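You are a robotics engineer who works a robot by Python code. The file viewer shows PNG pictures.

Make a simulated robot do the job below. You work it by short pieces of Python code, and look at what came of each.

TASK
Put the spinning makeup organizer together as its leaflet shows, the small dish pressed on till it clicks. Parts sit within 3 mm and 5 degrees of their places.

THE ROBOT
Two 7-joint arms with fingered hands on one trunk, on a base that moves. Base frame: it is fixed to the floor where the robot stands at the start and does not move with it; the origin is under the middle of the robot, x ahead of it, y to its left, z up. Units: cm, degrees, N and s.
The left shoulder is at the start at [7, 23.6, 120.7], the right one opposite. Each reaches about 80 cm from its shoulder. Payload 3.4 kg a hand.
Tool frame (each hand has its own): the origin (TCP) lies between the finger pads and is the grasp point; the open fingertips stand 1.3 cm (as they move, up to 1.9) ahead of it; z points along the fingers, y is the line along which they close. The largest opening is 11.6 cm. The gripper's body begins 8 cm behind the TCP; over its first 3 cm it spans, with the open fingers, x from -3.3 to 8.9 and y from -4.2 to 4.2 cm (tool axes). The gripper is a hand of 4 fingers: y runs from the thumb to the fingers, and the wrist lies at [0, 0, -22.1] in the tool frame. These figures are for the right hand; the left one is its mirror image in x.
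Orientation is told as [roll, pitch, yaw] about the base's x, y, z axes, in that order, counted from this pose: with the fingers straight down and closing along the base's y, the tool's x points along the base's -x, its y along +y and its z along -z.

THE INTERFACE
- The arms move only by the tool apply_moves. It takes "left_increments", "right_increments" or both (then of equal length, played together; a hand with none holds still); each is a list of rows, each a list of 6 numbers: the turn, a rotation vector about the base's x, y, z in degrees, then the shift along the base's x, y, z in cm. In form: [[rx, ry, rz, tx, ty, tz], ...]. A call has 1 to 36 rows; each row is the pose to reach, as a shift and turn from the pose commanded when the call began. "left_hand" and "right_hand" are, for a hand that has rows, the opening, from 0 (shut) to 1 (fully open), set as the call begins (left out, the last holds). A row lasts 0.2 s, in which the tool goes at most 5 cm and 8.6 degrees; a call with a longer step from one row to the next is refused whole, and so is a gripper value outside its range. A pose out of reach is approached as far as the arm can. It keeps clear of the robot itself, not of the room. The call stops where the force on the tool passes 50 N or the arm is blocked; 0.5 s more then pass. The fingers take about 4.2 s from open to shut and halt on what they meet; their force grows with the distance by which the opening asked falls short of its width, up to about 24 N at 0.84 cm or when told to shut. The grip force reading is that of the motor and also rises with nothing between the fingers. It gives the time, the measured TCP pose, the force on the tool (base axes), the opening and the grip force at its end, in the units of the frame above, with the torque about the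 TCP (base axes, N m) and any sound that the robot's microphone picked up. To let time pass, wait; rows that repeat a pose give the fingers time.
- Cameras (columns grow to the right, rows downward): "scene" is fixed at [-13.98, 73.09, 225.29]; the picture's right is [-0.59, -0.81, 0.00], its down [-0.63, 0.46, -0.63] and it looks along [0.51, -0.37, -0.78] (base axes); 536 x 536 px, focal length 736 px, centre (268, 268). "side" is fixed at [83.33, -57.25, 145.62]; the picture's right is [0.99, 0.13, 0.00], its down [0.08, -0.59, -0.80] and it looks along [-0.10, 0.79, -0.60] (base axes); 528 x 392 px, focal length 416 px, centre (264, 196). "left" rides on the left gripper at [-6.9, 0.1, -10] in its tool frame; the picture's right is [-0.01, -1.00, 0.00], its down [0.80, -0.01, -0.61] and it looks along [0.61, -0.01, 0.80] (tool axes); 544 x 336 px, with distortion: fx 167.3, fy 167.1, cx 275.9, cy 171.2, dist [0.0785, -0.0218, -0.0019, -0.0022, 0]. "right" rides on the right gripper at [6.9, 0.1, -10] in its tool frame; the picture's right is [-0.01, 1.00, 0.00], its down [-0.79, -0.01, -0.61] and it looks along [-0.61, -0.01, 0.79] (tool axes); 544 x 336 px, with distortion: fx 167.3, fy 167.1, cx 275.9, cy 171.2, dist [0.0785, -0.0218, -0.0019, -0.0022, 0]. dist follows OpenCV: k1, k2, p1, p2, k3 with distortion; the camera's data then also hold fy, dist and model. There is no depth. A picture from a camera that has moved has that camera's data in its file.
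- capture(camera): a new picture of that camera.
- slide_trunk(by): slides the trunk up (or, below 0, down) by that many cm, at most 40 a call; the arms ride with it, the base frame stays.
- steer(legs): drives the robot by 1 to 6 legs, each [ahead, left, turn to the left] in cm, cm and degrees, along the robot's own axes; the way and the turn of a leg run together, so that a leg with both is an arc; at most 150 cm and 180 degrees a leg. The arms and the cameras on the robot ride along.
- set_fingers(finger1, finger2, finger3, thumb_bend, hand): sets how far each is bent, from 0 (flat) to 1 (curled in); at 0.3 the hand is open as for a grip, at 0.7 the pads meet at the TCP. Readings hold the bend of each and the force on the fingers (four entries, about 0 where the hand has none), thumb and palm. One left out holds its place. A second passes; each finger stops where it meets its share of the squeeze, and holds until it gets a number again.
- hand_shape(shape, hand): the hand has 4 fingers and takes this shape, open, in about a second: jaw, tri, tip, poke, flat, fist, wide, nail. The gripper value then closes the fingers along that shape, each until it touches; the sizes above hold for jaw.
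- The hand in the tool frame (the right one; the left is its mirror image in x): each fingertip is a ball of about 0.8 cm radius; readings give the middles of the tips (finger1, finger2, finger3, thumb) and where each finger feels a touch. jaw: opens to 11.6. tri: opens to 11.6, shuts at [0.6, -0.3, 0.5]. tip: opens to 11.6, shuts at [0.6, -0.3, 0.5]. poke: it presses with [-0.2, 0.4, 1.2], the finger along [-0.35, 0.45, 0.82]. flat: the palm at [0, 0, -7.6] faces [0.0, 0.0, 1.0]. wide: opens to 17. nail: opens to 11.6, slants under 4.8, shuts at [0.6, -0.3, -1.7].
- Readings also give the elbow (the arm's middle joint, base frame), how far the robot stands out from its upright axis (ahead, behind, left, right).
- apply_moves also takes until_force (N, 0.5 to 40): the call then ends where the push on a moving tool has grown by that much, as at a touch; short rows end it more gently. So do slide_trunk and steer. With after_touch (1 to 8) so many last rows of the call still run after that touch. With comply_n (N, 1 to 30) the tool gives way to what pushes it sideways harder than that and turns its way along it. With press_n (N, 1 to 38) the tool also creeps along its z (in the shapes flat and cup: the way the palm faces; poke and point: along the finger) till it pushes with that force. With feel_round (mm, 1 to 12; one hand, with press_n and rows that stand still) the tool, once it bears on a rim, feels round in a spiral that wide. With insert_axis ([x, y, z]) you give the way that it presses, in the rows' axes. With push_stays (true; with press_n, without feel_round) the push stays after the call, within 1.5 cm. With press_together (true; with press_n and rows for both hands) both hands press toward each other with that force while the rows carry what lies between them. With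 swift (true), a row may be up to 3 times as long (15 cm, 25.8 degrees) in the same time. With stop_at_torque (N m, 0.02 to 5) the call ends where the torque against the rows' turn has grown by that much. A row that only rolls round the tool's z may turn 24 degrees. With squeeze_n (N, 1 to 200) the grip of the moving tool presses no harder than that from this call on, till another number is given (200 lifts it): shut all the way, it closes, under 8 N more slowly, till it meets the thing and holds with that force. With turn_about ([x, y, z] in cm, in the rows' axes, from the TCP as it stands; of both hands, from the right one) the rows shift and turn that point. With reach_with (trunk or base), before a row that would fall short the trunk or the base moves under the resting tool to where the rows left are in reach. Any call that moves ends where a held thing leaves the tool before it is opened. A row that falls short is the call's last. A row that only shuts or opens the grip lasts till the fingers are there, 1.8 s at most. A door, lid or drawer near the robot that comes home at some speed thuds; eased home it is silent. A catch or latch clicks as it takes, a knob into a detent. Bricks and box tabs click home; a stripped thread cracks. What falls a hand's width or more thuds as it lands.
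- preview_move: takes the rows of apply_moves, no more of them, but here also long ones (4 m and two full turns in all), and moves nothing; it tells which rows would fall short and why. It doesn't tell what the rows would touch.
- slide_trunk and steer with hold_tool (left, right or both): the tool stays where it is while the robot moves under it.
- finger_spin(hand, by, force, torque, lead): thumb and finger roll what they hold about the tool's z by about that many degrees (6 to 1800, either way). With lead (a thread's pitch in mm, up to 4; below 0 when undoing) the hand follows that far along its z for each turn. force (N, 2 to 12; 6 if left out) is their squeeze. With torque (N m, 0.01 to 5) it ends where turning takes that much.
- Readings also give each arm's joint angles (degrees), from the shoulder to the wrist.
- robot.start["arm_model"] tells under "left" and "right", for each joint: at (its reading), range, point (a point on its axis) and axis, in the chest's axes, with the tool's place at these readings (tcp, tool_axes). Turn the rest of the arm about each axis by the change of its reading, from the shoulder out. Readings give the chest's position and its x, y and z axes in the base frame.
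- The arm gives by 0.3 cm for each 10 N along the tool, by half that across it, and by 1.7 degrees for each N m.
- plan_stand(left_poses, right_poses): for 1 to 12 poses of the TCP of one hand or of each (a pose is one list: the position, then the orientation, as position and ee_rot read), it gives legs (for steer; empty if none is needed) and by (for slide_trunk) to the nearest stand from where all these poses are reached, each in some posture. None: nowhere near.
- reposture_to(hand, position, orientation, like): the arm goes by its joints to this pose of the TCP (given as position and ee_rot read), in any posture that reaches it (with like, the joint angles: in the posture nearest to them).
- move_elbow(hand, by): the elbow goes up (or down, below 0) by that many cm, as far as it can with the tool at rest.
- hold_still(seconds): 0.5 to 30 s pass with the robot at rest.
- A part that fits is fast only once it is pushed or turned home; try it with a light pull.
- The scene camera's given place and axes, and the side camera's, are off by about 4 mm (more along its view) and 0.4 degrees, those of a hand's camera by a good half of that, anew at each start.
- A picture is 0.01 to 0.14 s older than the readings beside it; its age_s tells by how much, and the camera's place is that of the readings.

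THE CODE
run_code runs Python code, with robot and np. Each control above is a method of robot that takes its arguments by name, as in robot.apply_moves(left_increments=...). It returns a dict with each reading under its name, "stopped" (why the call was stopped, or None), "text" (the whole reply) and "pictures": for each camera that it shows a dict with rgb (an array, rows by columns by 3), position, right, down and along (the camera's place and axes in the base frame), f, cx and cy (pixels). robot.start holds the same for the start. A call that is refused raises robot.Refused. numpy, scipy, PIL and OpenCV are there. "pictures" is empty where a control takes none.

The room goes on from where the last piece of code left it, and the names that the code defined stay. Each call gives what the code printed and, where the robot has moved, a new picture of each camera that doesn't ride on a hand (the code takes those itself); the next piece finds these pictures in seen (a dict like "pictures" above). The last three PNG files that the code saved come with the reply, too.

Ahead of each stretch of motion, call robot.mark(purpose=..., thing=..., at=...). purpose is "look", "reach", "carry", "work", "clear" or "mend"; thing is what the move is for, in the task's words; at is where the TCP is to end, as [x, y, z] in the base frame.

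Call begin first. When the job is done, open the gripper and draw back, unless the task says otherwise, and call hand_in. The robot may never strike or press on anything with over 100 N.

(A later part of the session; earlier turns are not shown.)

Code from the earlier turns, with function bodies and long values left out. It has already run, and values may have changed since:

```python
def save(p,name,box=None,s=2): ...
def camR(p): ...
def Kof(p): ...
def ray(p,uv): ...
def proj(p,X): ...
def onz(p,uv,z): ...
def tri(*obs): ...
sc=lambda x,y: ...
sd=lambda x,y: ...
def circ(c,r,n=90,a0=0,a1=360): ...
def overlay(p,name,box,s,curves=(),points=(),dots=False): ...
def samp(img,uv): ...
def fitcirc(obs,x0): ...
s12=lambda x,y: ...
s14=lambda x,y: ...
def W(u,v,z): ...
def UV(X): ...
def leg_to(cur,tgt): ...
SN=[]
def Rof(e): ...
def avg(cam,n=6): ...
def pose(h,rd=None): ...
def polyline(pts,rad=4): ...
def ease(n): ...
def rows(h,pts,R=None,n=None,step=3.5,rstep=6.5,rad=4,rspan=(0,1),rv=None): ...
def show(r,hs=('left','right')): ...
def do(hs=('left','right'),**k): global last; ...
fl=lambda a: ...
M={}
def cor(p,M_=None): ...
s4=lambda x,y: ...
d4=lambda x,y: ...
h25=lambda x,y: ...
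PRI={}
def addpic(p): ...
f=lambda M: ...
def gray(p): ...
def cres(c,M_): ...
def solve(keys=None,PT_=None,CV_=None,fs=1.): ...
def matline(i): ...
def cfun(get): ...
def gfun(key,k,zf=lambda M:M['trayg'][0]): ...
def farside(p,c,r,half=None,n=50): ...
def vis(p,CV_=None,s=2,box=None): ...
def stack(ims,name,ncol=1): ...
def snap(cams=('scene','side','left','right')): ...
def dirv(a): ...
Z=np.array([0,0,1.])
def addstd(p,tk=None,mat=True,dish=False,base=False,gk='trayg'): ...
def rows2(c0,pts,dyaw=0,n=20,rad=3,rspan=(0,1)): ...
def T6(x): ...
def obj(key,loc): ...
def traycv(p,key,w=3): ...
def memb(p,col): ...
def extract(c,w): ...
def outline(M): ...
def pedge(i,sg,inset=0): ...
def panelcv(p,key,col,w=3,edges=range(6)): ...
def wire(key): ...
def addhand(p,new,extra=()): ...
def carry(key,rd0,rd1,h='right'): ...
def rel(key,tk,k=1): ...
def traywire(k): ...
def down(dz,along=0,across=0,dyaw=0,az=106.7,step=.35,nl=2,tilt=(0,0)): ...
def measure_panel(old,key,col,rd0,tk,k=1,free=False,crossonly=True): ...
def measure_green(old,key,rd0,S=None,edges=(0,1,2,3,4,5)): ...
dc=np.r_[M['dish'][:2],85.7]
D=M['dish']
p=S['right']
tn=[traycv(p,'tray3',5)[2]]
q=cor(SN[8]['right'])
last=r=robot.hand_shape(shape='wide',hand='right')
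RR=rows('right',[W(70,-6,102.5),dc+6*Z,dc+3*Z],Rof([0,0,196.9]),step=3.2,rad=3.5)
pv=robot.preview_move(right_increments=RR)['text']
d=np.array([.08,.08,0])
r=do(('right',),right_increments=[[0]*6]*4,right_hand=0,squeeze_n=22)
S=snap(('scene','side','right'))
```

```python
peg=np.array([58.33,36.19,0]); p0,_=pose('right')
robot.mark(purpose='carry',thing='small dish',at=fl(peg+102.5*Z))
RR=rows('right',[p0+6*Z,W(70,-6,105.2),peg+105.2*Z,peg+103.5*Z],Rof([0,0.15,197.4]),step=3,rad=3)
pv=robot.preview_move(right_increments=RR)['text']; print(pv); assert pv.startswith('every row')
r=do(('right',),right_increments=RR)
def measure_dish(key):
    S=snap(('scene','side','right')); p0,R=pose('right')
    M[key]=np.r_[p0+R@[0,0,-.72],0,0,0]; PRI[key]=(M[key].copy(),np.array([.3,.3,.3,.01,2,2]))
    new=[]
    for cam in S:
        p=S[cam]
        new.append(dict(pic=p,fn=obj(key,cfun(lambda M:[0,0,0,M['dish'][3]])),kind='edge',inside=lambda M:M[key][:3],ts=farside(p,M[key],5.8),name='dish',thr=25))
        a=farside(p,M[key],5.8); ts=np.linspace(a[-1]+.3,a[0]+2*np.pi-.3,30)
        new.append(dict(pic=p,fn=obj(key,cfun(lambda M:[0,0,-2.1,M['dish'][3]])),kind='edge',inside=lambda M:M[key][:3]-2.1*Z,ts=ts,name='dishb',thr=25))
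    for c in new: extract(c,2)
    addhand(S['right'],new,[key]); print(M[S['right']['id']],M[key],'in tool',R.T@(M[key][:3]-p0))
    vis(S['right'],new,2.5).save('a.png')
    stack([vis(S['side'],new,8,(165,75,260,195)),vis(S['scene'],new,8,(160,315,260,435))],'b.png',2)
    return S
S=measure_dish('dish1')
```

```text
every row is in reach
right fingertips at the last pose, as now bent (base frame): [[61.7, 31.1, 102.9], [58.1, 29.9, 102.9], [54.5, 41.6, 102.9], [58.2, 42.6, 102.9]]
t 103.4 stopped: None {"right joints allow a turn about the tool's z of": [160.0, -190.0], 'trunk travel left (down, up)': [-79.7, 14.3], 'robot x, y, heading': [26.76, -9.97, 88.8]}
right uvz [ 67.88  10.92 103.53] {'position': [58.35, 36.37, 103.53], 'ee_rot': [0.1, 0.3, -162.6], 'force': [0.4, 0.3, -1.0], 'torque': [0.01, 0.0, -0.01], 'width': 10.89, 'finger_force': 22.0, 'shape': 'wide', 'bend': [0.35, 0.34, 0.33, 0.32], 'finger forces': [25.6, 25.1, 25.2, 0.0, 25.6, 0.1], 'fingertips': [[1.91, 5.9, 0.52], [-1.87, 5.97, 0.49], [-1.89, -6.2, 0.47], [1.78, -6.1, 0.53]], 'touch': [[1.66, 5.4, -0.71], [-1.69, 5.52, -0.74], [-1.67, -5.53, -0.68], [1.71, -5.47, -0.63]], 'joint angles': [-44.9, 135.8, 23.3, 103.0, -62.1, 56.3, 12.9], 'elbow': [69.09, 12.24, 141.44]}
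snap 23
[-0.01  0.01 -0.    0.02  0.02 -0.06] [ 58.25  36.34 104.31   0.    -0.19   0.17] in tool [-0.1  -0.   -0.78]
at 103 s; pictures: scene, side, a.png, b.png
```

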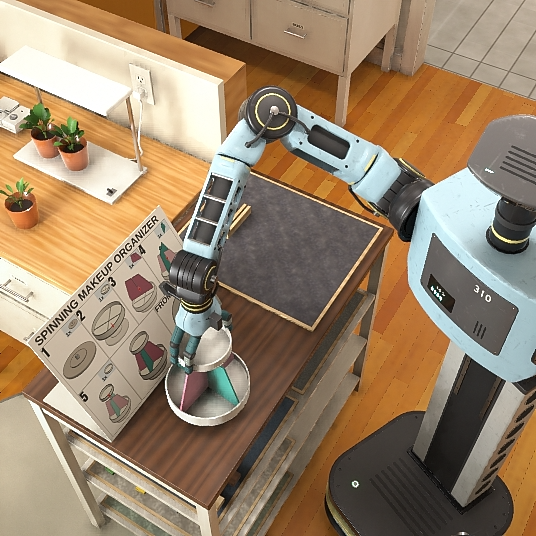

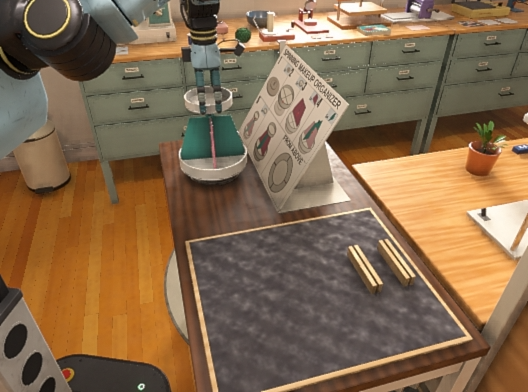

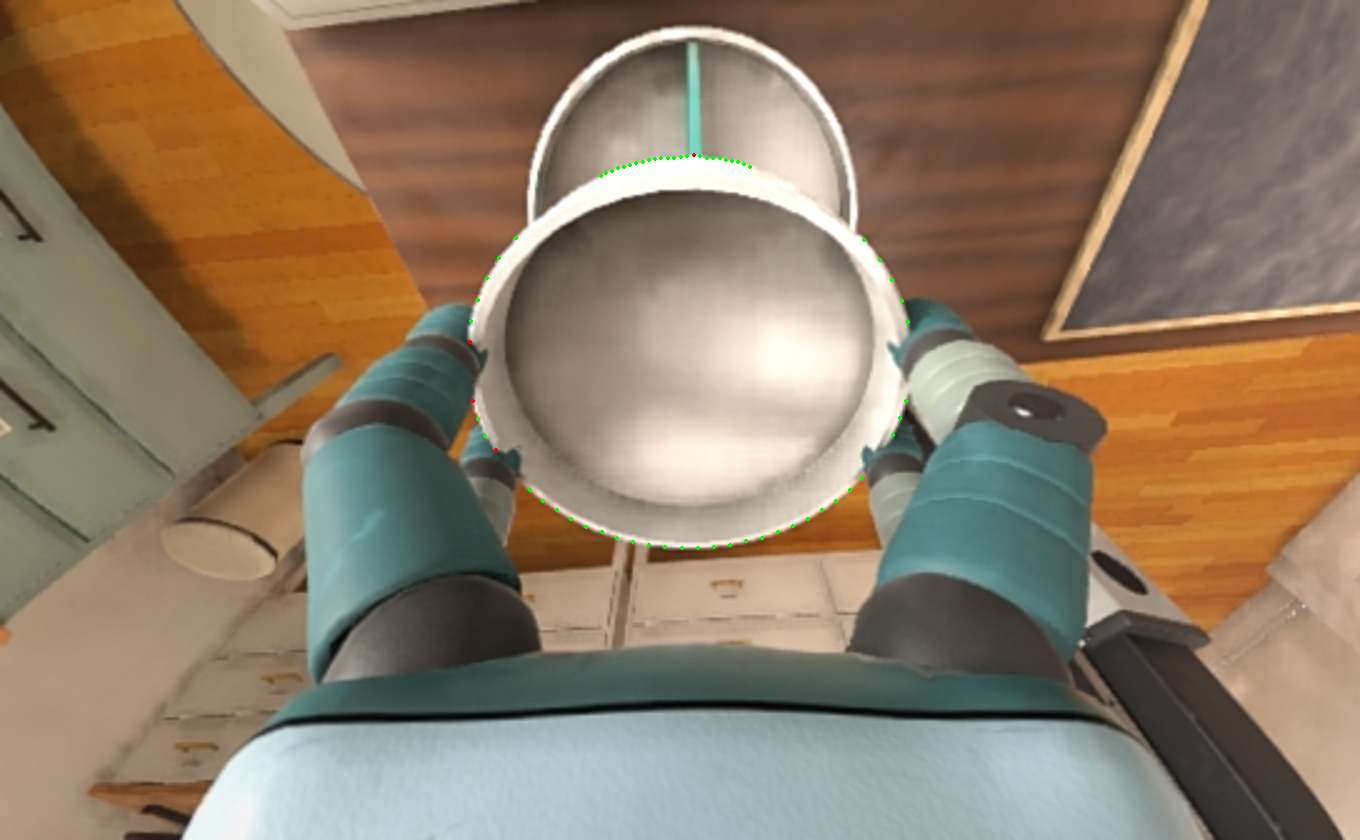

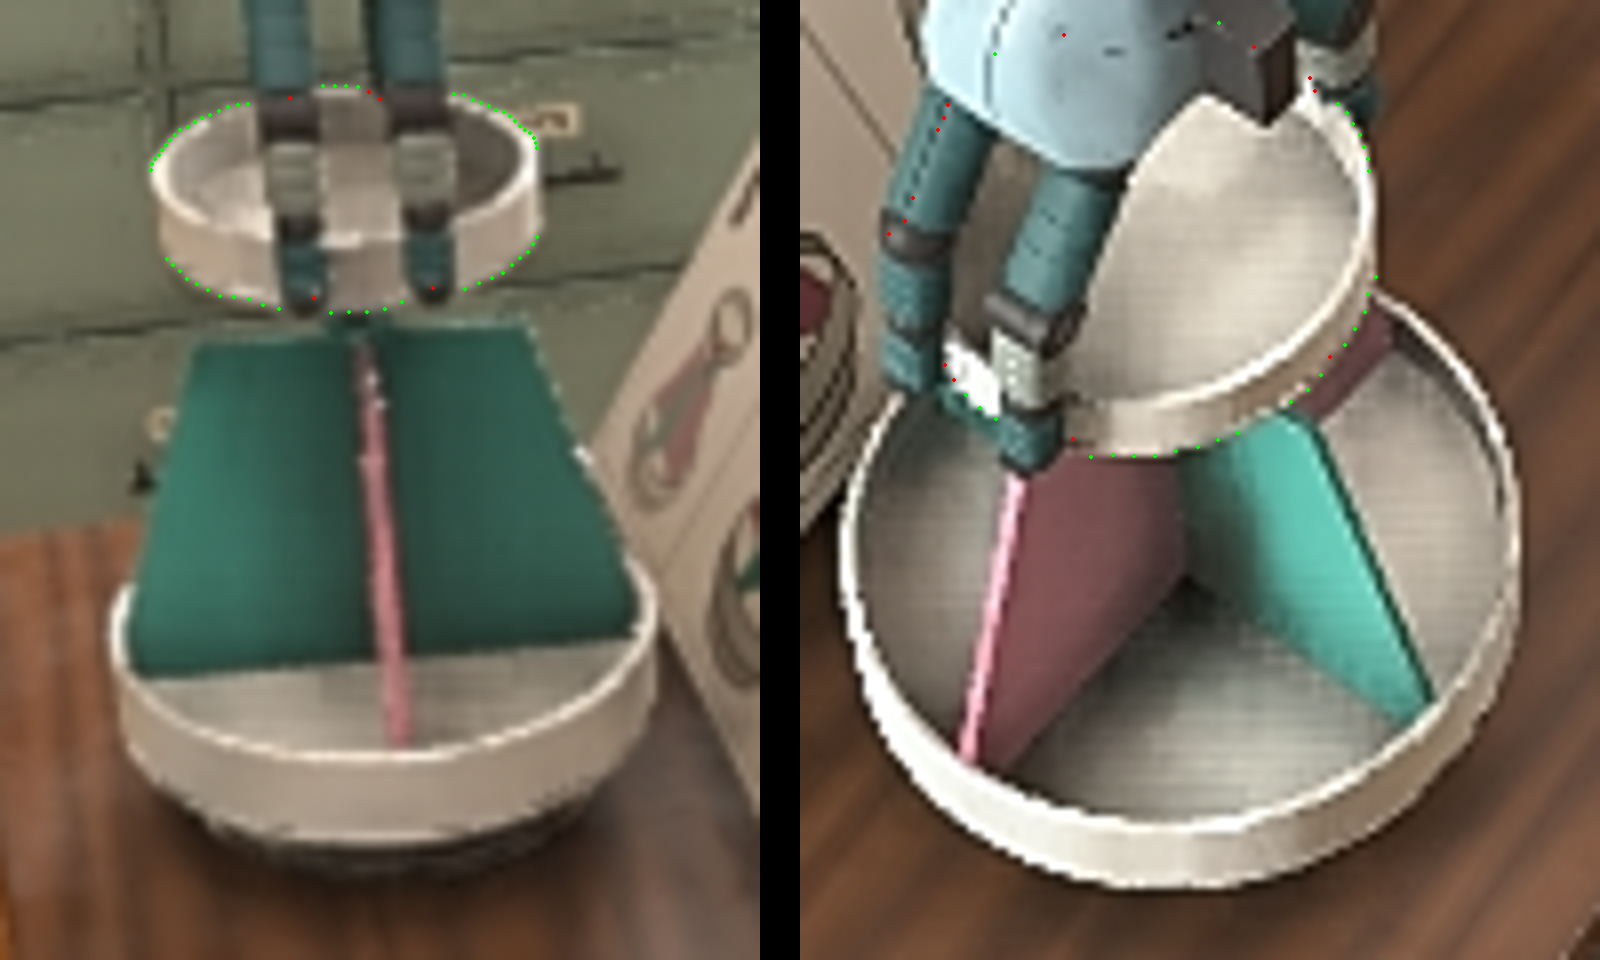

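```python
M['greenF']=np.r_[58.33,36.19,98.68,196.7,0,0]; PRI['greenF']=(M['greenF'].copy(),np.array([.2,.2,.15,.4,.15,.5]))
new=panelcv(SN[20]['right'],'greenF','green',2.5,[0,5])+panelcv(SN[22]['scene'],'greenF','green',2.5,[0,1,5])+panelcv(SN[20]['side'],'greenF','green',2.5,[0,1,5])
new+=panelcv(SN[20]['right'],'pinkF','pink',3,[0,1,5])+panelcv(SN[22]['scene'],'pinkF','pink',2.5,[0,1,5])+panelcv(SN[20]['side'],'pinkF','pink',2.5,[0,5])
addhand(SN[20]['right'],tn+new,['greenF','pinkF']); print(M['greenF'],M['pinkF'])
print('peg',tri((cor(SN[20]['right']),(150+503/4,552/4)),(cor(SN[20]['scene']),(160+(1158-800)/8,325+216/8))))
p=SN[23]['right']; t2=[traycv(p,'tray3',5)[2]]; t2[0]['ts']=np.linspace(-1.3,1.3,50); extract(t2[0],5); t2+=addstd(p)
print([ (len(c['t']),np.median(cres(c,M)).round(2)) for c in t2 if len(c['t'])])
G=M['greenF']
stack([overlay(cor(SN[20]['side']),None,(185,95,235,135),16,[circ([G[0],G[1],99],1.2),circ([G[0],G[1],100.03],.5)]),overlay(cor(SN[22]['scene']),None,(180,335,230,375),16,[circ([G[0],G[1],99],1.2),circ([G[0],G[1],100.03],.5)])],'b.png',2)
overlay(cor(SN[20]['right']),'a.png',(250,110,300,160),16,[circ([G[0],G[1],99],1.2),circ([G[0],G[1],100.03],.5)])
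```

```text
[ 58.31  36.17  98.75 196.66  -0.02  -0.08] [ 58.3   36.27  98.76 106.71  -0.03   0.33]
peg (array([58.26, 36.09, 99.99]), [array([0.7, 0.4]), array([-0.3,  0.2])])
[(50, np.float64(-0.02)), (34, np.float64(-0.1)), (23, np.float64(0.2))]
at 103 s; pictures: b.png, a.png
```

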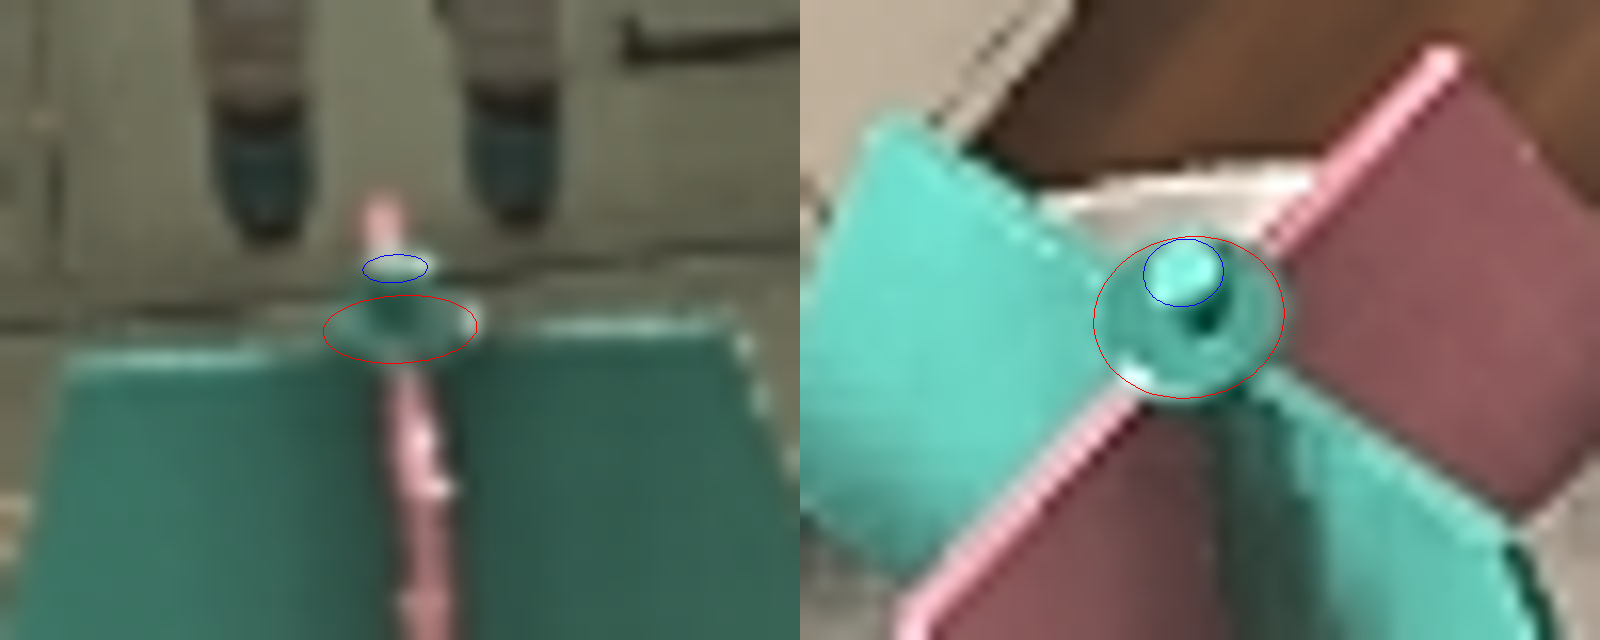

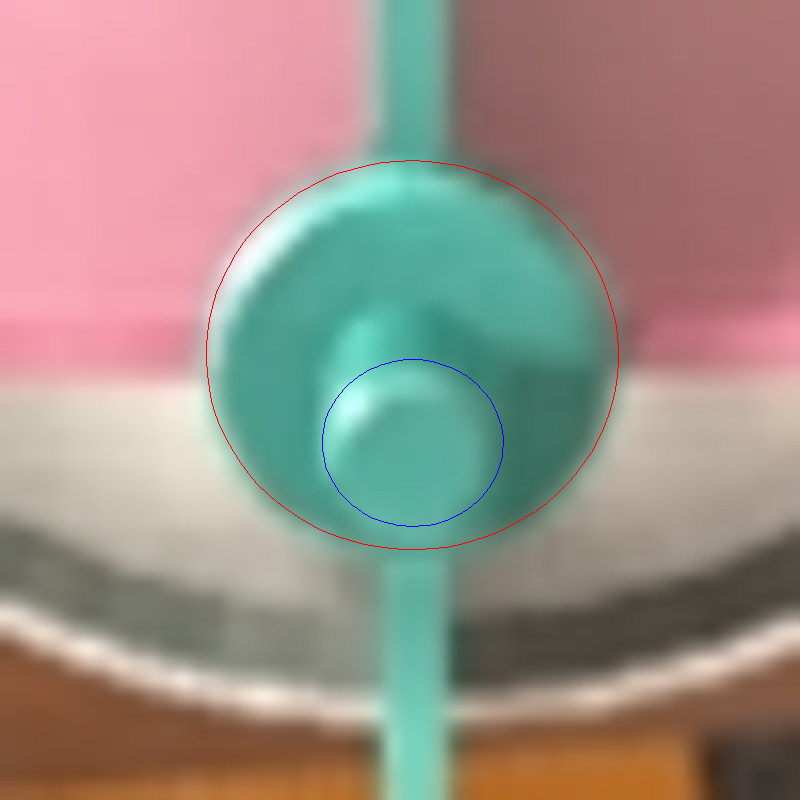

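```python
r=do(('right',),right_increments=down(2.4,.02,-.16,0,az=0,step=.2,nl=2),until_force=6)
print(r['text'][-400:])
S=measure_dish('dish2')
```

```text
t 106.3 stopped: stopped in row 12 (right hand): the force on the tool changed by as much as was asked; the commanded pose now lies on the row's line, as far along as the tool got {"right joints allow a turn about the tool's z of": [160.0, -190.0], 'trunk travel left (down, up)': [-79.7, 14.3], 'robot x, y, heading': [26.76, -9.97, 88.8], 'heard': 'snap'}
right uvz [ 67.68  10.62 101.81] {'position': [58.28, 36.02, 101.81], 'ee_rot': [-0.1, 0.3, -162.6], 'force': [2.1, 1.6, 0.4], 'torque': [0.13, -0.01, 0.02], 'width': 10.89, 'finger_force': 21.7, 'shape': 'wide', 'bend': [0.35, 0.34, 0.33, 0.32], 'finger forces': [26.9, 24.8, 27.2, 0.0, 25.6, 0.0], 'fingertips': [[1.91, 5.9, 0.52], [-1.87, 5.97, 0.49], [-1.89, -6.2, 0.47], [1.78, -6.1, 0.53]], 'touch': [[1.68, 5.35, -0.67], [-1.71, 5.51, -0.71], [-1.7, -5.64, -0.72], [1.71, -5.57, -0.72]], 'joint angles': [-46.9, 136.3, 22.5, 103.6, -63.4, 53.3, 14.0], 'elbow': [69.42, 12.63, 141.12]}
own, up): [-79.7, 14.3]
robot x, y, heading: [26.76, -9.97, 88.8]
stands out: [54.3, 26.3, 55.6, 49.3]
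chest position: [26.8, -9.71, 129.03]
chest axes: [[0.023, 0.9997, -0.0028], [-0.9997, 0.023, 0.0], [0.0001, 0.0028, 1.0]]
heard: snap
stopped in row 12 (right hand): the force on the tool changed by as much as was asked; the commanded pose now lies on the row's line, as far along as the tool got
snap 24
[-0.02 -0.03 -0.01 -0.03  0.02 -0.03] [ 58.22  35.99 102.5   -0.    -0.22   0.21] in tool [-0.06  0.01 -0.69]
at 106 s; pictures: scene, side, a.png, b.png
```

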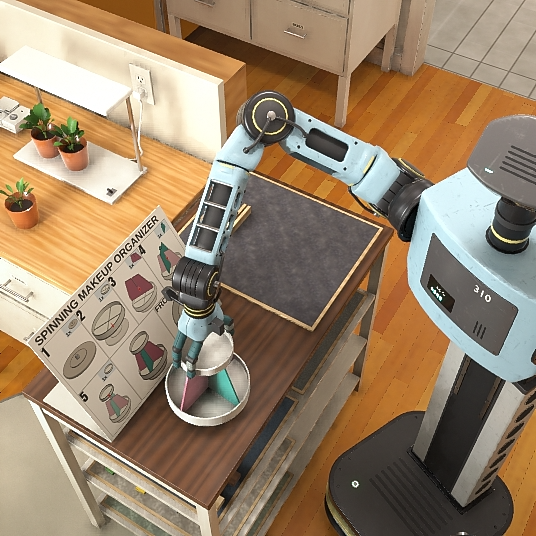

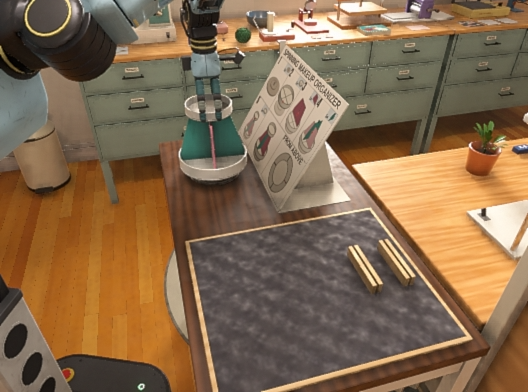

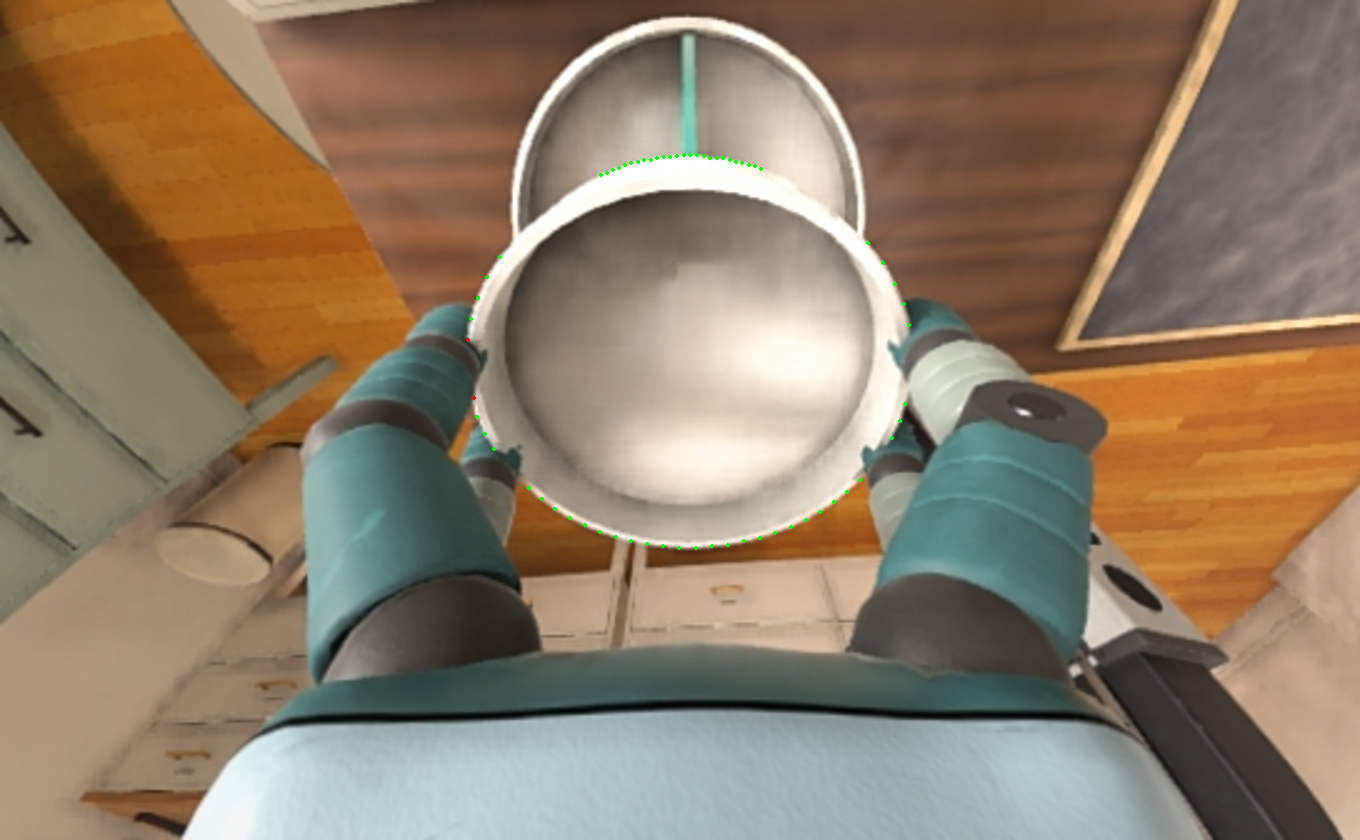

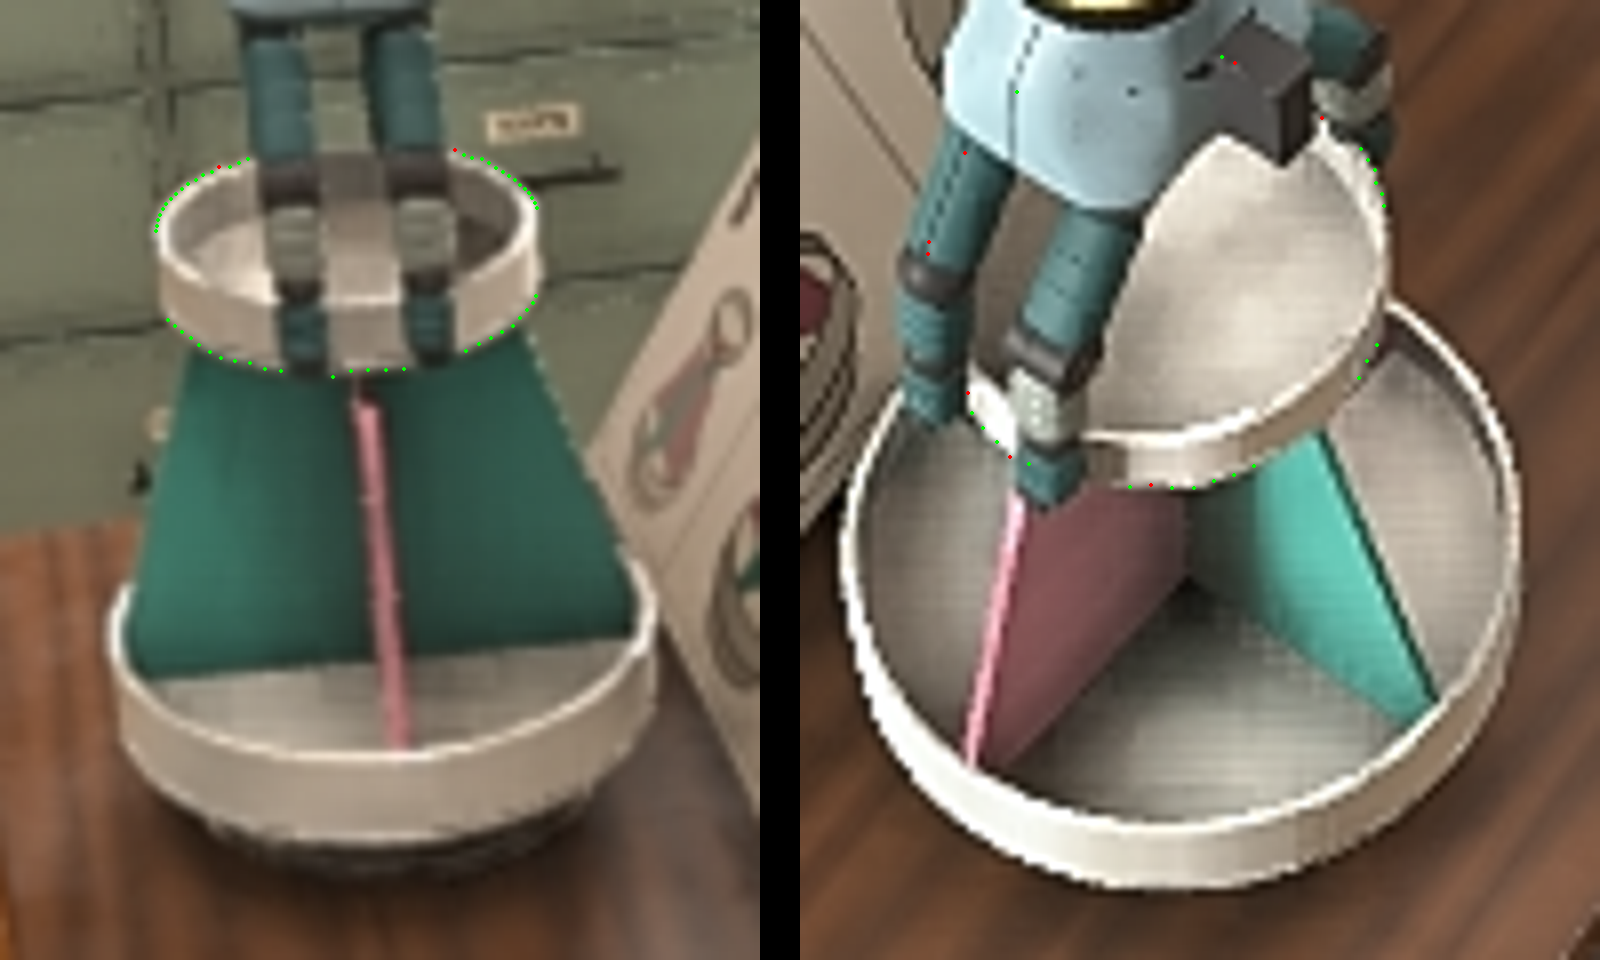

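```python
robot.mark(purpose='work',thing='small dish',at=fl(pose('right')[0]))
RR=[[0,0,0,.03,.06,.15],[0,0,0,.05,.1,.3],[0,0,0,.05,.1,.45]]+[[0,0,0,.05,.1,.6]]*4
r=do(('right',),right_increments=RR,until_force=5)
S=measure_dish('dish3')
for k,s in(('gA',SN[-2]),('gB',SN[-1])):
    M[k]=M['greenF'].copy(); PRI[k]=(M[k].copy(),np.array([.1,.1,1,.3,.15,.3]))
    new=panelcv(s['side'],k,'green',3,[1,5])+panelcv(s['scene'],k,'green',3,[1,5])
    for w in(2,1.5):
        solve([k],[],[c for c in new if len(c['t'])>2])
        for c in new: extract(c,w)
    print(k,M[k])
stack([overlay(s['side'],None,(165,75,260,195),8) for s in SN[-2:]],'b.png',2)
stack([overlay(s['scene'],None,(160,315,260,435),8) for s in SN[-2:]],'a.png',2)
```

```text
t 108.4 stopped: None {"right joints allow a turn about the tool's z of": [160.0, -190.0], 'trunk travel left (down, up)': [-79.7, 14.3], 'robot x, y, heading': [26.76, -9.97, 88.8]}
right uvz [ 67.74  10.72 102.25] {'position': [58.29, 36.13, 102.25], 'ee_rot': [0.0, 0.3, -162.6], 'force': [0.3, 0.7, -1.5], 'mean force': [0.06, 0.11, -1.52], 'torque': [0.03, 0.02, 0.03], 'width': 10.89, 'finger_force': 22.3, 'shape': 'wide', 'bend': [0.35, 0.34, 0.33, 0.32], 'finger forces': [26.5, 24.8, 27.1, 0.0, 24.6, 0.1], 'fingertips': [[1.91, 5.9, 0.52], [-1.92, 6.09, 0.51], [-1.89, -6.2, 0.47], [1.78, -6.1, 0.53]], 'touch': [[1.65, 5.39, -0.7], [-1.72, 5.58, -0.78], [-1.67, -5.55, -0.72], [1.63, -5.44, -0.69]], 'joint angles': [-46.3, 136.1, 22.7, 103.4, -63.0, 54.1, 13.5], 'elbow': [68.97, 12.85, 141.11]}
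snap 25
[-0.    0.04 -0.    0.05  0.01  0.02] [ 58.25  36.16 102.97   0.     0.34   0.36] in tool [-0.02 -0.04 -0.72]
gA [ 58.24  36.09  98.67 196.71   0.01  -0.08]
gB [ 58.27  36.1   99.15 196.71  -0.01  -0.06]
at 108 s; pictures: scene, side, b.png, a.png
```

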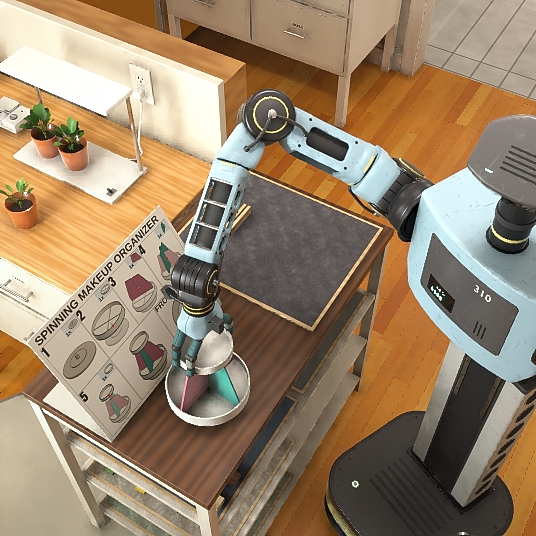

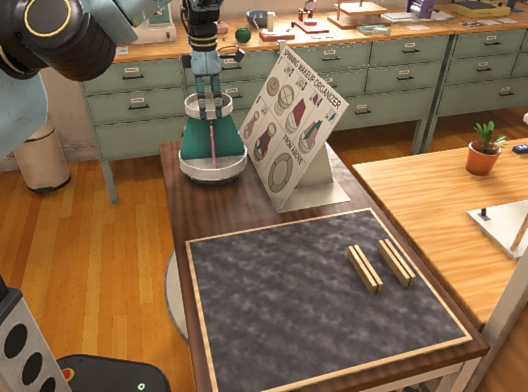

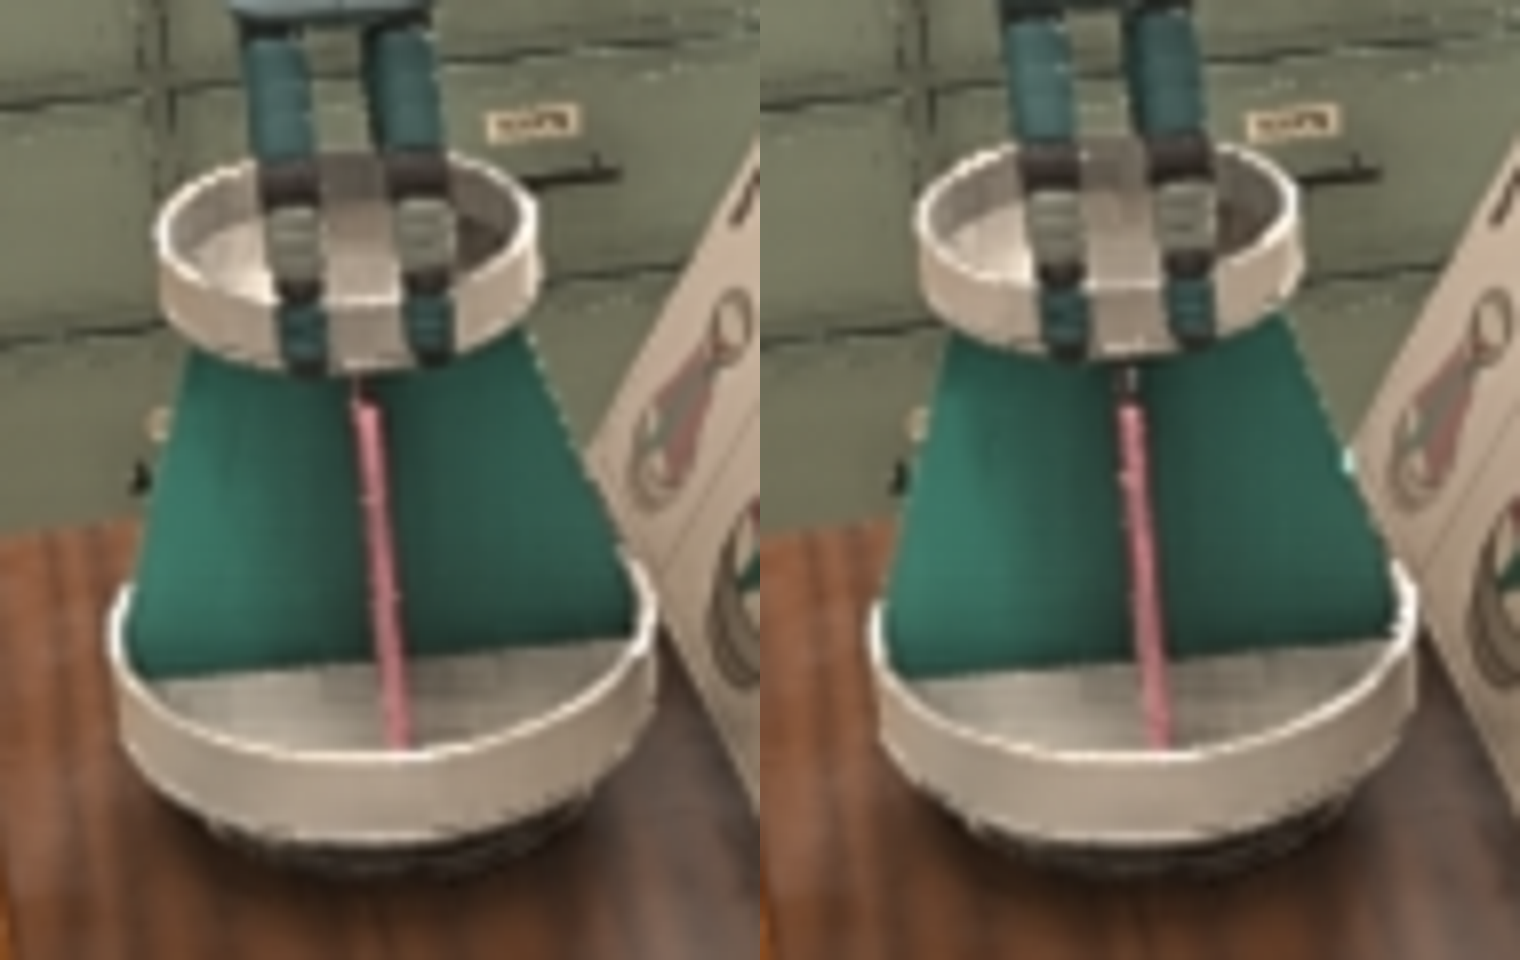

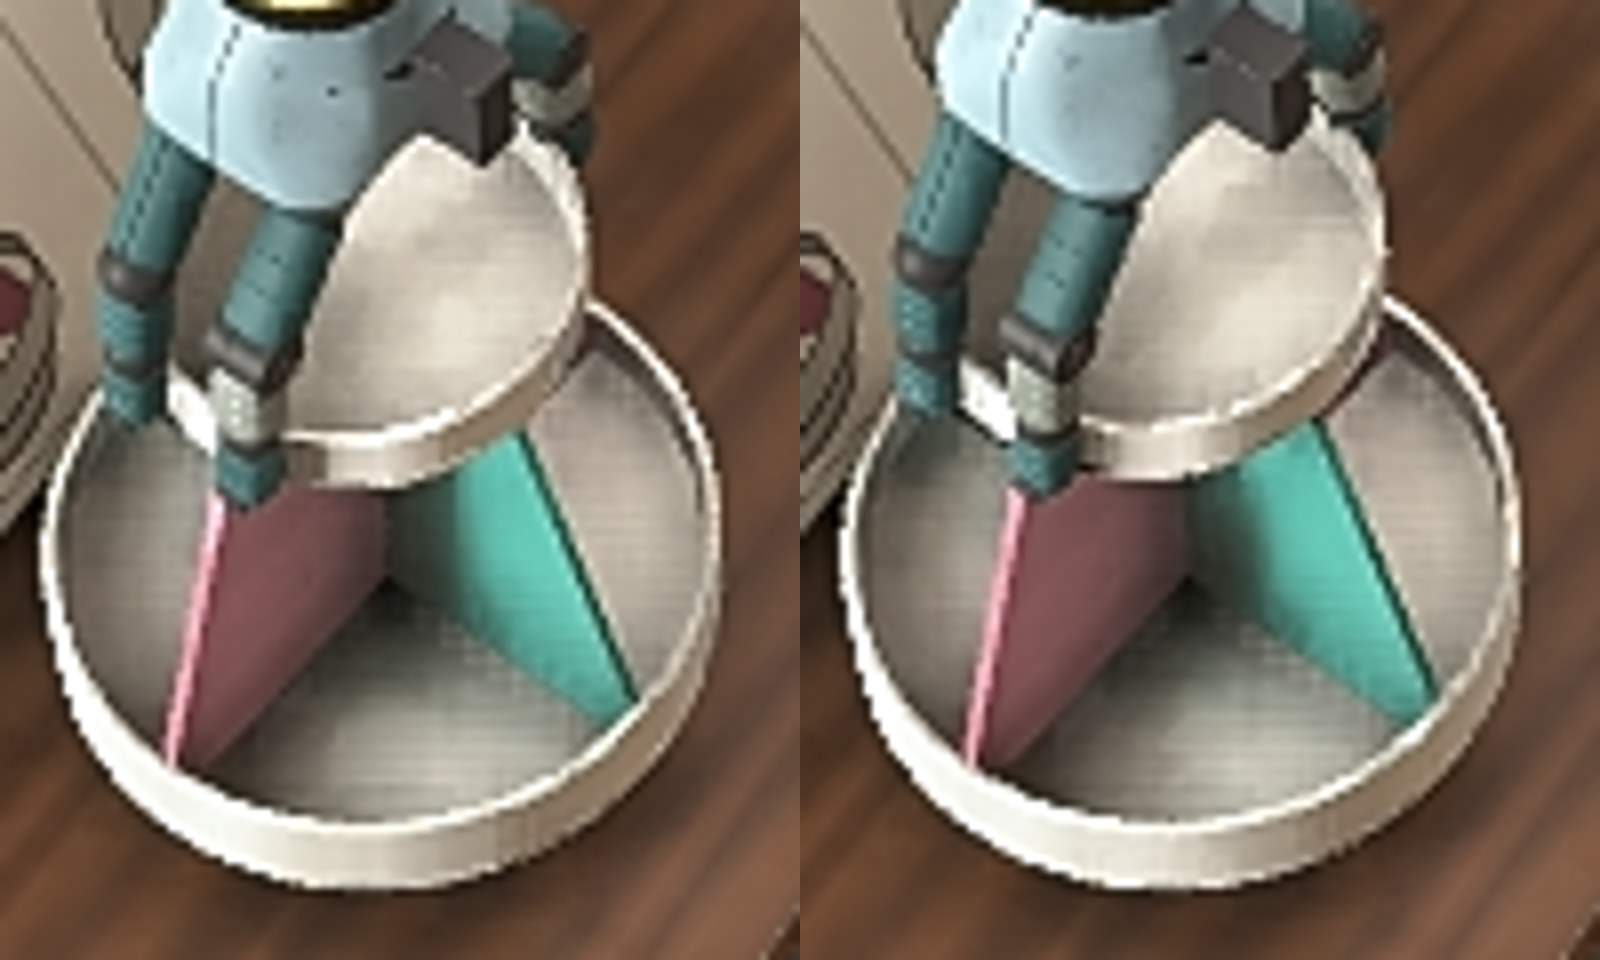

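```python
r=do(('right',),right_increments=down(1.6,.04,.04,0,az=0,step=.16,nl=2),until_force=15)
S=measure_dish('dish4')
```

```text
t 110.9 stopped: stopped in row 10 (right hand): the force on the tool changed by as much as was asked; the commanded pose now lies on the row's line, as far along as the tool got {"right joints allow a turn about the tool's z of": [160.0, -190.0], 'trunk travel left (down, up)': [-79.7, 14.3], 'robot x, y, heading': [26.76, -9.97, 88.8]}
right uvz [ 67.77  10.82 101.72] {'position': [58.28, 36.24, 101.72], 'ee_rot': [0.3, 0.2, -162.6], 'force': [1.3, 0.3, 2.2], 'torque': [-0.08, 0.0, 0.02], 'width': 10.89, 'finger_force': 22.3, 'shape': 'wide', 'bend': [0.35, 0.34, 0.33, 0.32], 'finger forces': [26.8, 24.9, 26.8, 0.0, 24.2, 0.1], 'fingertips': [[1.91, 5.9, 0.52], [-1.92, 6.09, 0.51], [-1.89, -6.2, 0.47], [1.95, -6.12, 0.41]], 'touch': [[1.69, 5.41, -0.7], [-1.74, 5.55, -0.69], [-1.65, -5.62, -0.69], [1.69, -5.43, -0.64]], 'joint angles': [-47.6, 136.7, 22.9, 102.4, -62.7, 53.7, 13.2], 'elbow': [68.86, 12.84, 140.96]}
snap 26
[ 0.01  0.01 -0.    0.02 -0.01 -0.  ] [ 58.27  36.26 102.49  -0.     0.13  -0.17] in tool [-0.   -0.02 -0.77]
at 111 s; pictures: scene, side, a.png, b.png
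```

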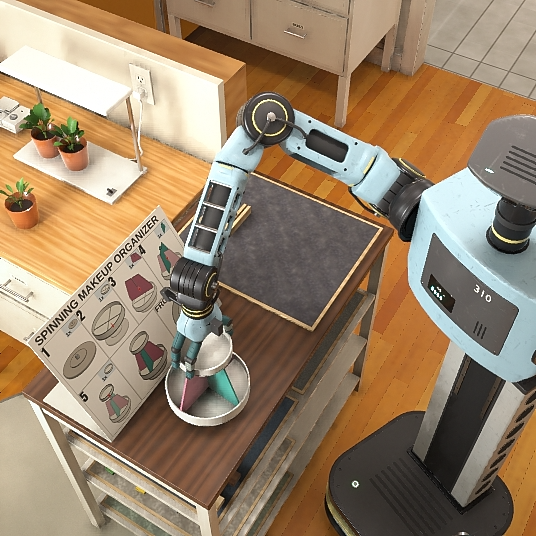

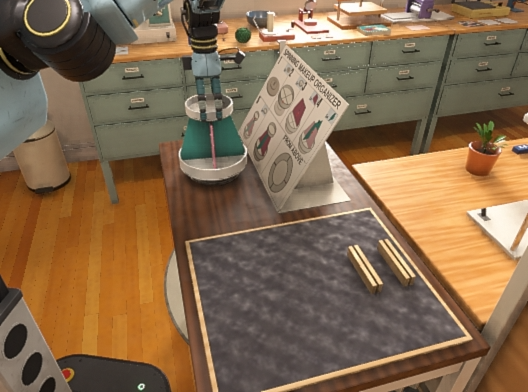

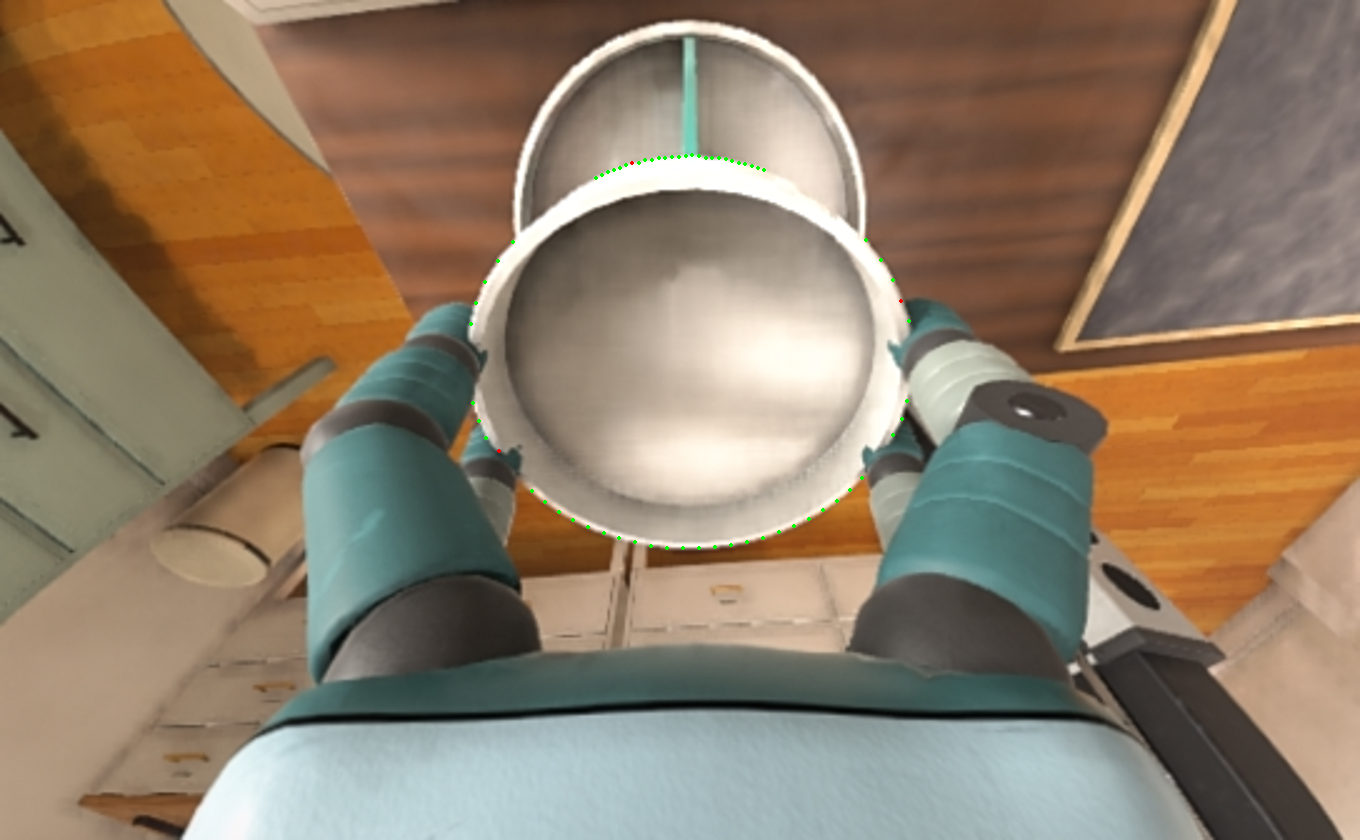

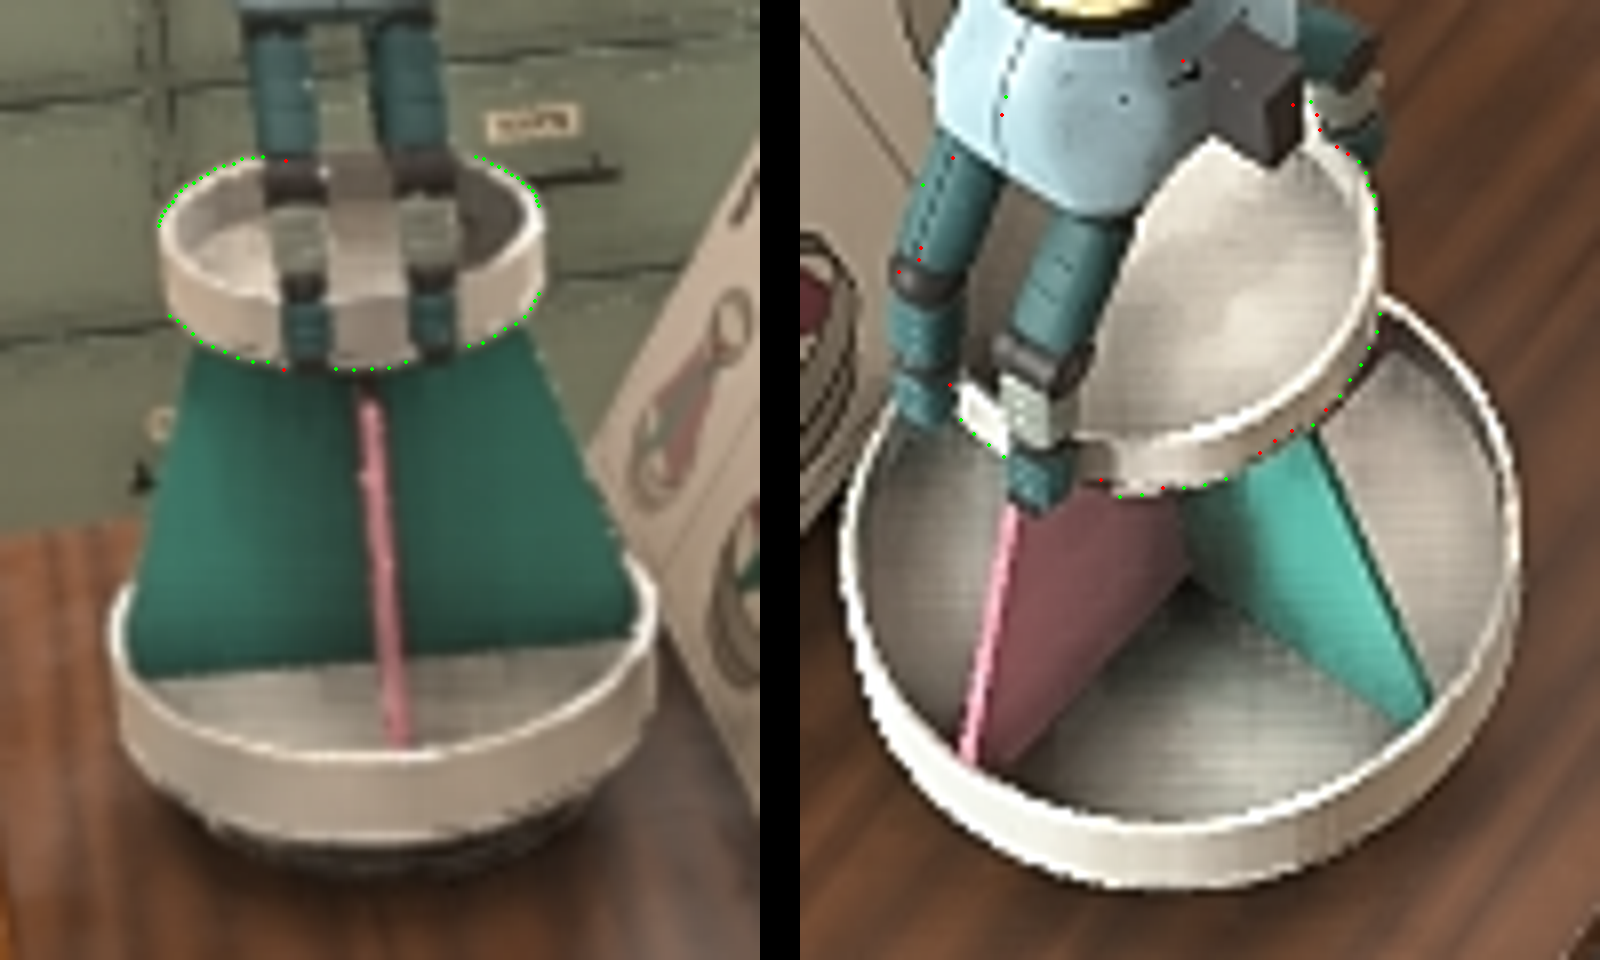

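```python
p0,_=pose('right'); end=W(69,-12,110)
robot.mark(purpose='clear',thing='small dish',at=fl(end))
RR=[[0]*6]*6+rows('right',[p0+8*Z,end],None,step=3,rad=3)
pv=robot.preview_move(right_increments=RR)['text']; print(pv); assert pv.startswith('every row')
r=do(right_increments=RR,right_hand=0.88)
S=snap(('scene','side','right'))
key='dishF'; M[key]=M['dish4'].copy(); PRI[key]=(M[key].copy(),np.array([1,1,1,.01,3,3]))
M['trayF']=M['tray3'].copy(); PRI['trayF']=(M['trayF'].copy(),np.array([1,1,1,.01,3,3]))
new=addstd(S['right'])
for cam,p in S.items():
    a=farside(p,M[key],5.8)
    new.append(dict(pic=p,fn=obj(key,cfun(lambda M:[0,0,0,M['dish'][3]])),kind='edge',inside=lambda M:M['dishF'][:3],ts=a,name='dish',thr=25))
    new.append(dict(pic=p,fn=obj(key,cfun(lambda M:[0,0,-2.1,M['dish'][3]])),kind='edge',inside=lambda M:M['dishF'][:3]-2.1*Z,ts=np.linspace(a[-1]+.3,a[0]+2*np.pi-.3,30),name='dishb',thr=25))
    new.append(traycv(p,'trayF',2)[2])
    new+=panelcv(p,'greenF','green',2,[1,5])+panelcv(p,'pinkF','pink',2,[1,5])
for c in new: extract(c,2.5)
addhand(S['right'],new,['dishF','trayF','greenF','pinkF'])
for k in('base','trayF','pinkF','greenF','dishF'): print(k,M[k])
save(S['right'],'a.png',None,2.5)
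b=M['base']
stack([overlay(cor(S['side']),None,(165,75,260,195),8,[circ([b[0],b[1],82.5],7.0,40)],dots=True),overlay(S['scene'],None,(160,315,260,435),8)],'b.png',2)
```

```text
every row is in reach
right fingertips at the last pose, as now bent (base frame): [[71.8, 10.5, 109.4], [68.2, 9.2, 109.4], [64.6, 21.0, 109.4], [68.3, 22.0, 109.4]]
t 115.8 stopped: None {"right joints allow a turn about the tool's z of": [180.0, -170.0], 'trunk travel left (down, up)': [-79.7, 14.3], 'robot x, y, heading': [26.76, -9.97, 88.8]}
left uvz [  8.73  32.68 102.11] {'position': [-4.62, 33.51, 102.11], 'ee_rot': [-0.1, 0.1, 89.3], 'force': [-0.4, -0.5, 0.4], 'torque': [-0.02, -0.01, -0.03], 'width': 3.09, 'finger_force': 0.0, 'shape': 'jaw', 'bend': [0.6, 0.6, 0.6, 0.6], 'finger forces': [0.1, 0.0, 0.0, 0.0, 0.1, 0.0], 'fingertips': [[-1.9, 2.35, 0.38], [1.92, 2.28, 0.4], [1.86, -2.34, 0.52], [-1.93, -2.29, 0.47]], 'joint angles': [80.1, 73.7, -87.2, 112.3, -95.1, 84.9, -50.6], 'elbow': [-21.93, 8.35, 127.37]}
right uvz [ 68.8  -12.02 109.89] {'position': [68.08, 15.58, 109.89], 'ee_rot': [-0.1, 0.1, -162.5], 'force': [0.4, -0.1, -0.3], 'torque': [0.04, 0.03, 0.02], 'width': 15.03, 'finger_force': 0.0, 'shape': 'wide', 'bend': [0.11, 0.13, 0.13, 0.3], 'finger forces': [0.0, 0.0, 0.0, 0.0, 0.0, 0.1], 'fingertips': [[1.89, 8.3, -0.61], [-1.89, 8.17, -0.5], [-1.88, -8.08, -0.48], [1.87, -8.35, -0.63]], 'joint angles': [33.8, 134.1, -44.9, 138.5, -66.1, 63.0, -4.9], 'elbow': [71.3, -12.51, 144.63]}
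snap 27
base [58.35 36.21 83.19  6.86 85.  ]
trayF [58.36 36.15 86.85 16.72  0.58  0.34]
pinkF [ 58.32  36.14  98.77 106.68  -0.    -0.2 ]
greenF [ 58.24  36.21  98.78 196.98  -0.01   0.02]
dishF [ 58.25  36.15 102.48  -0.    -0.01  -0.14]
at 116 s; pictures: scene, side, a.png, b.png
```

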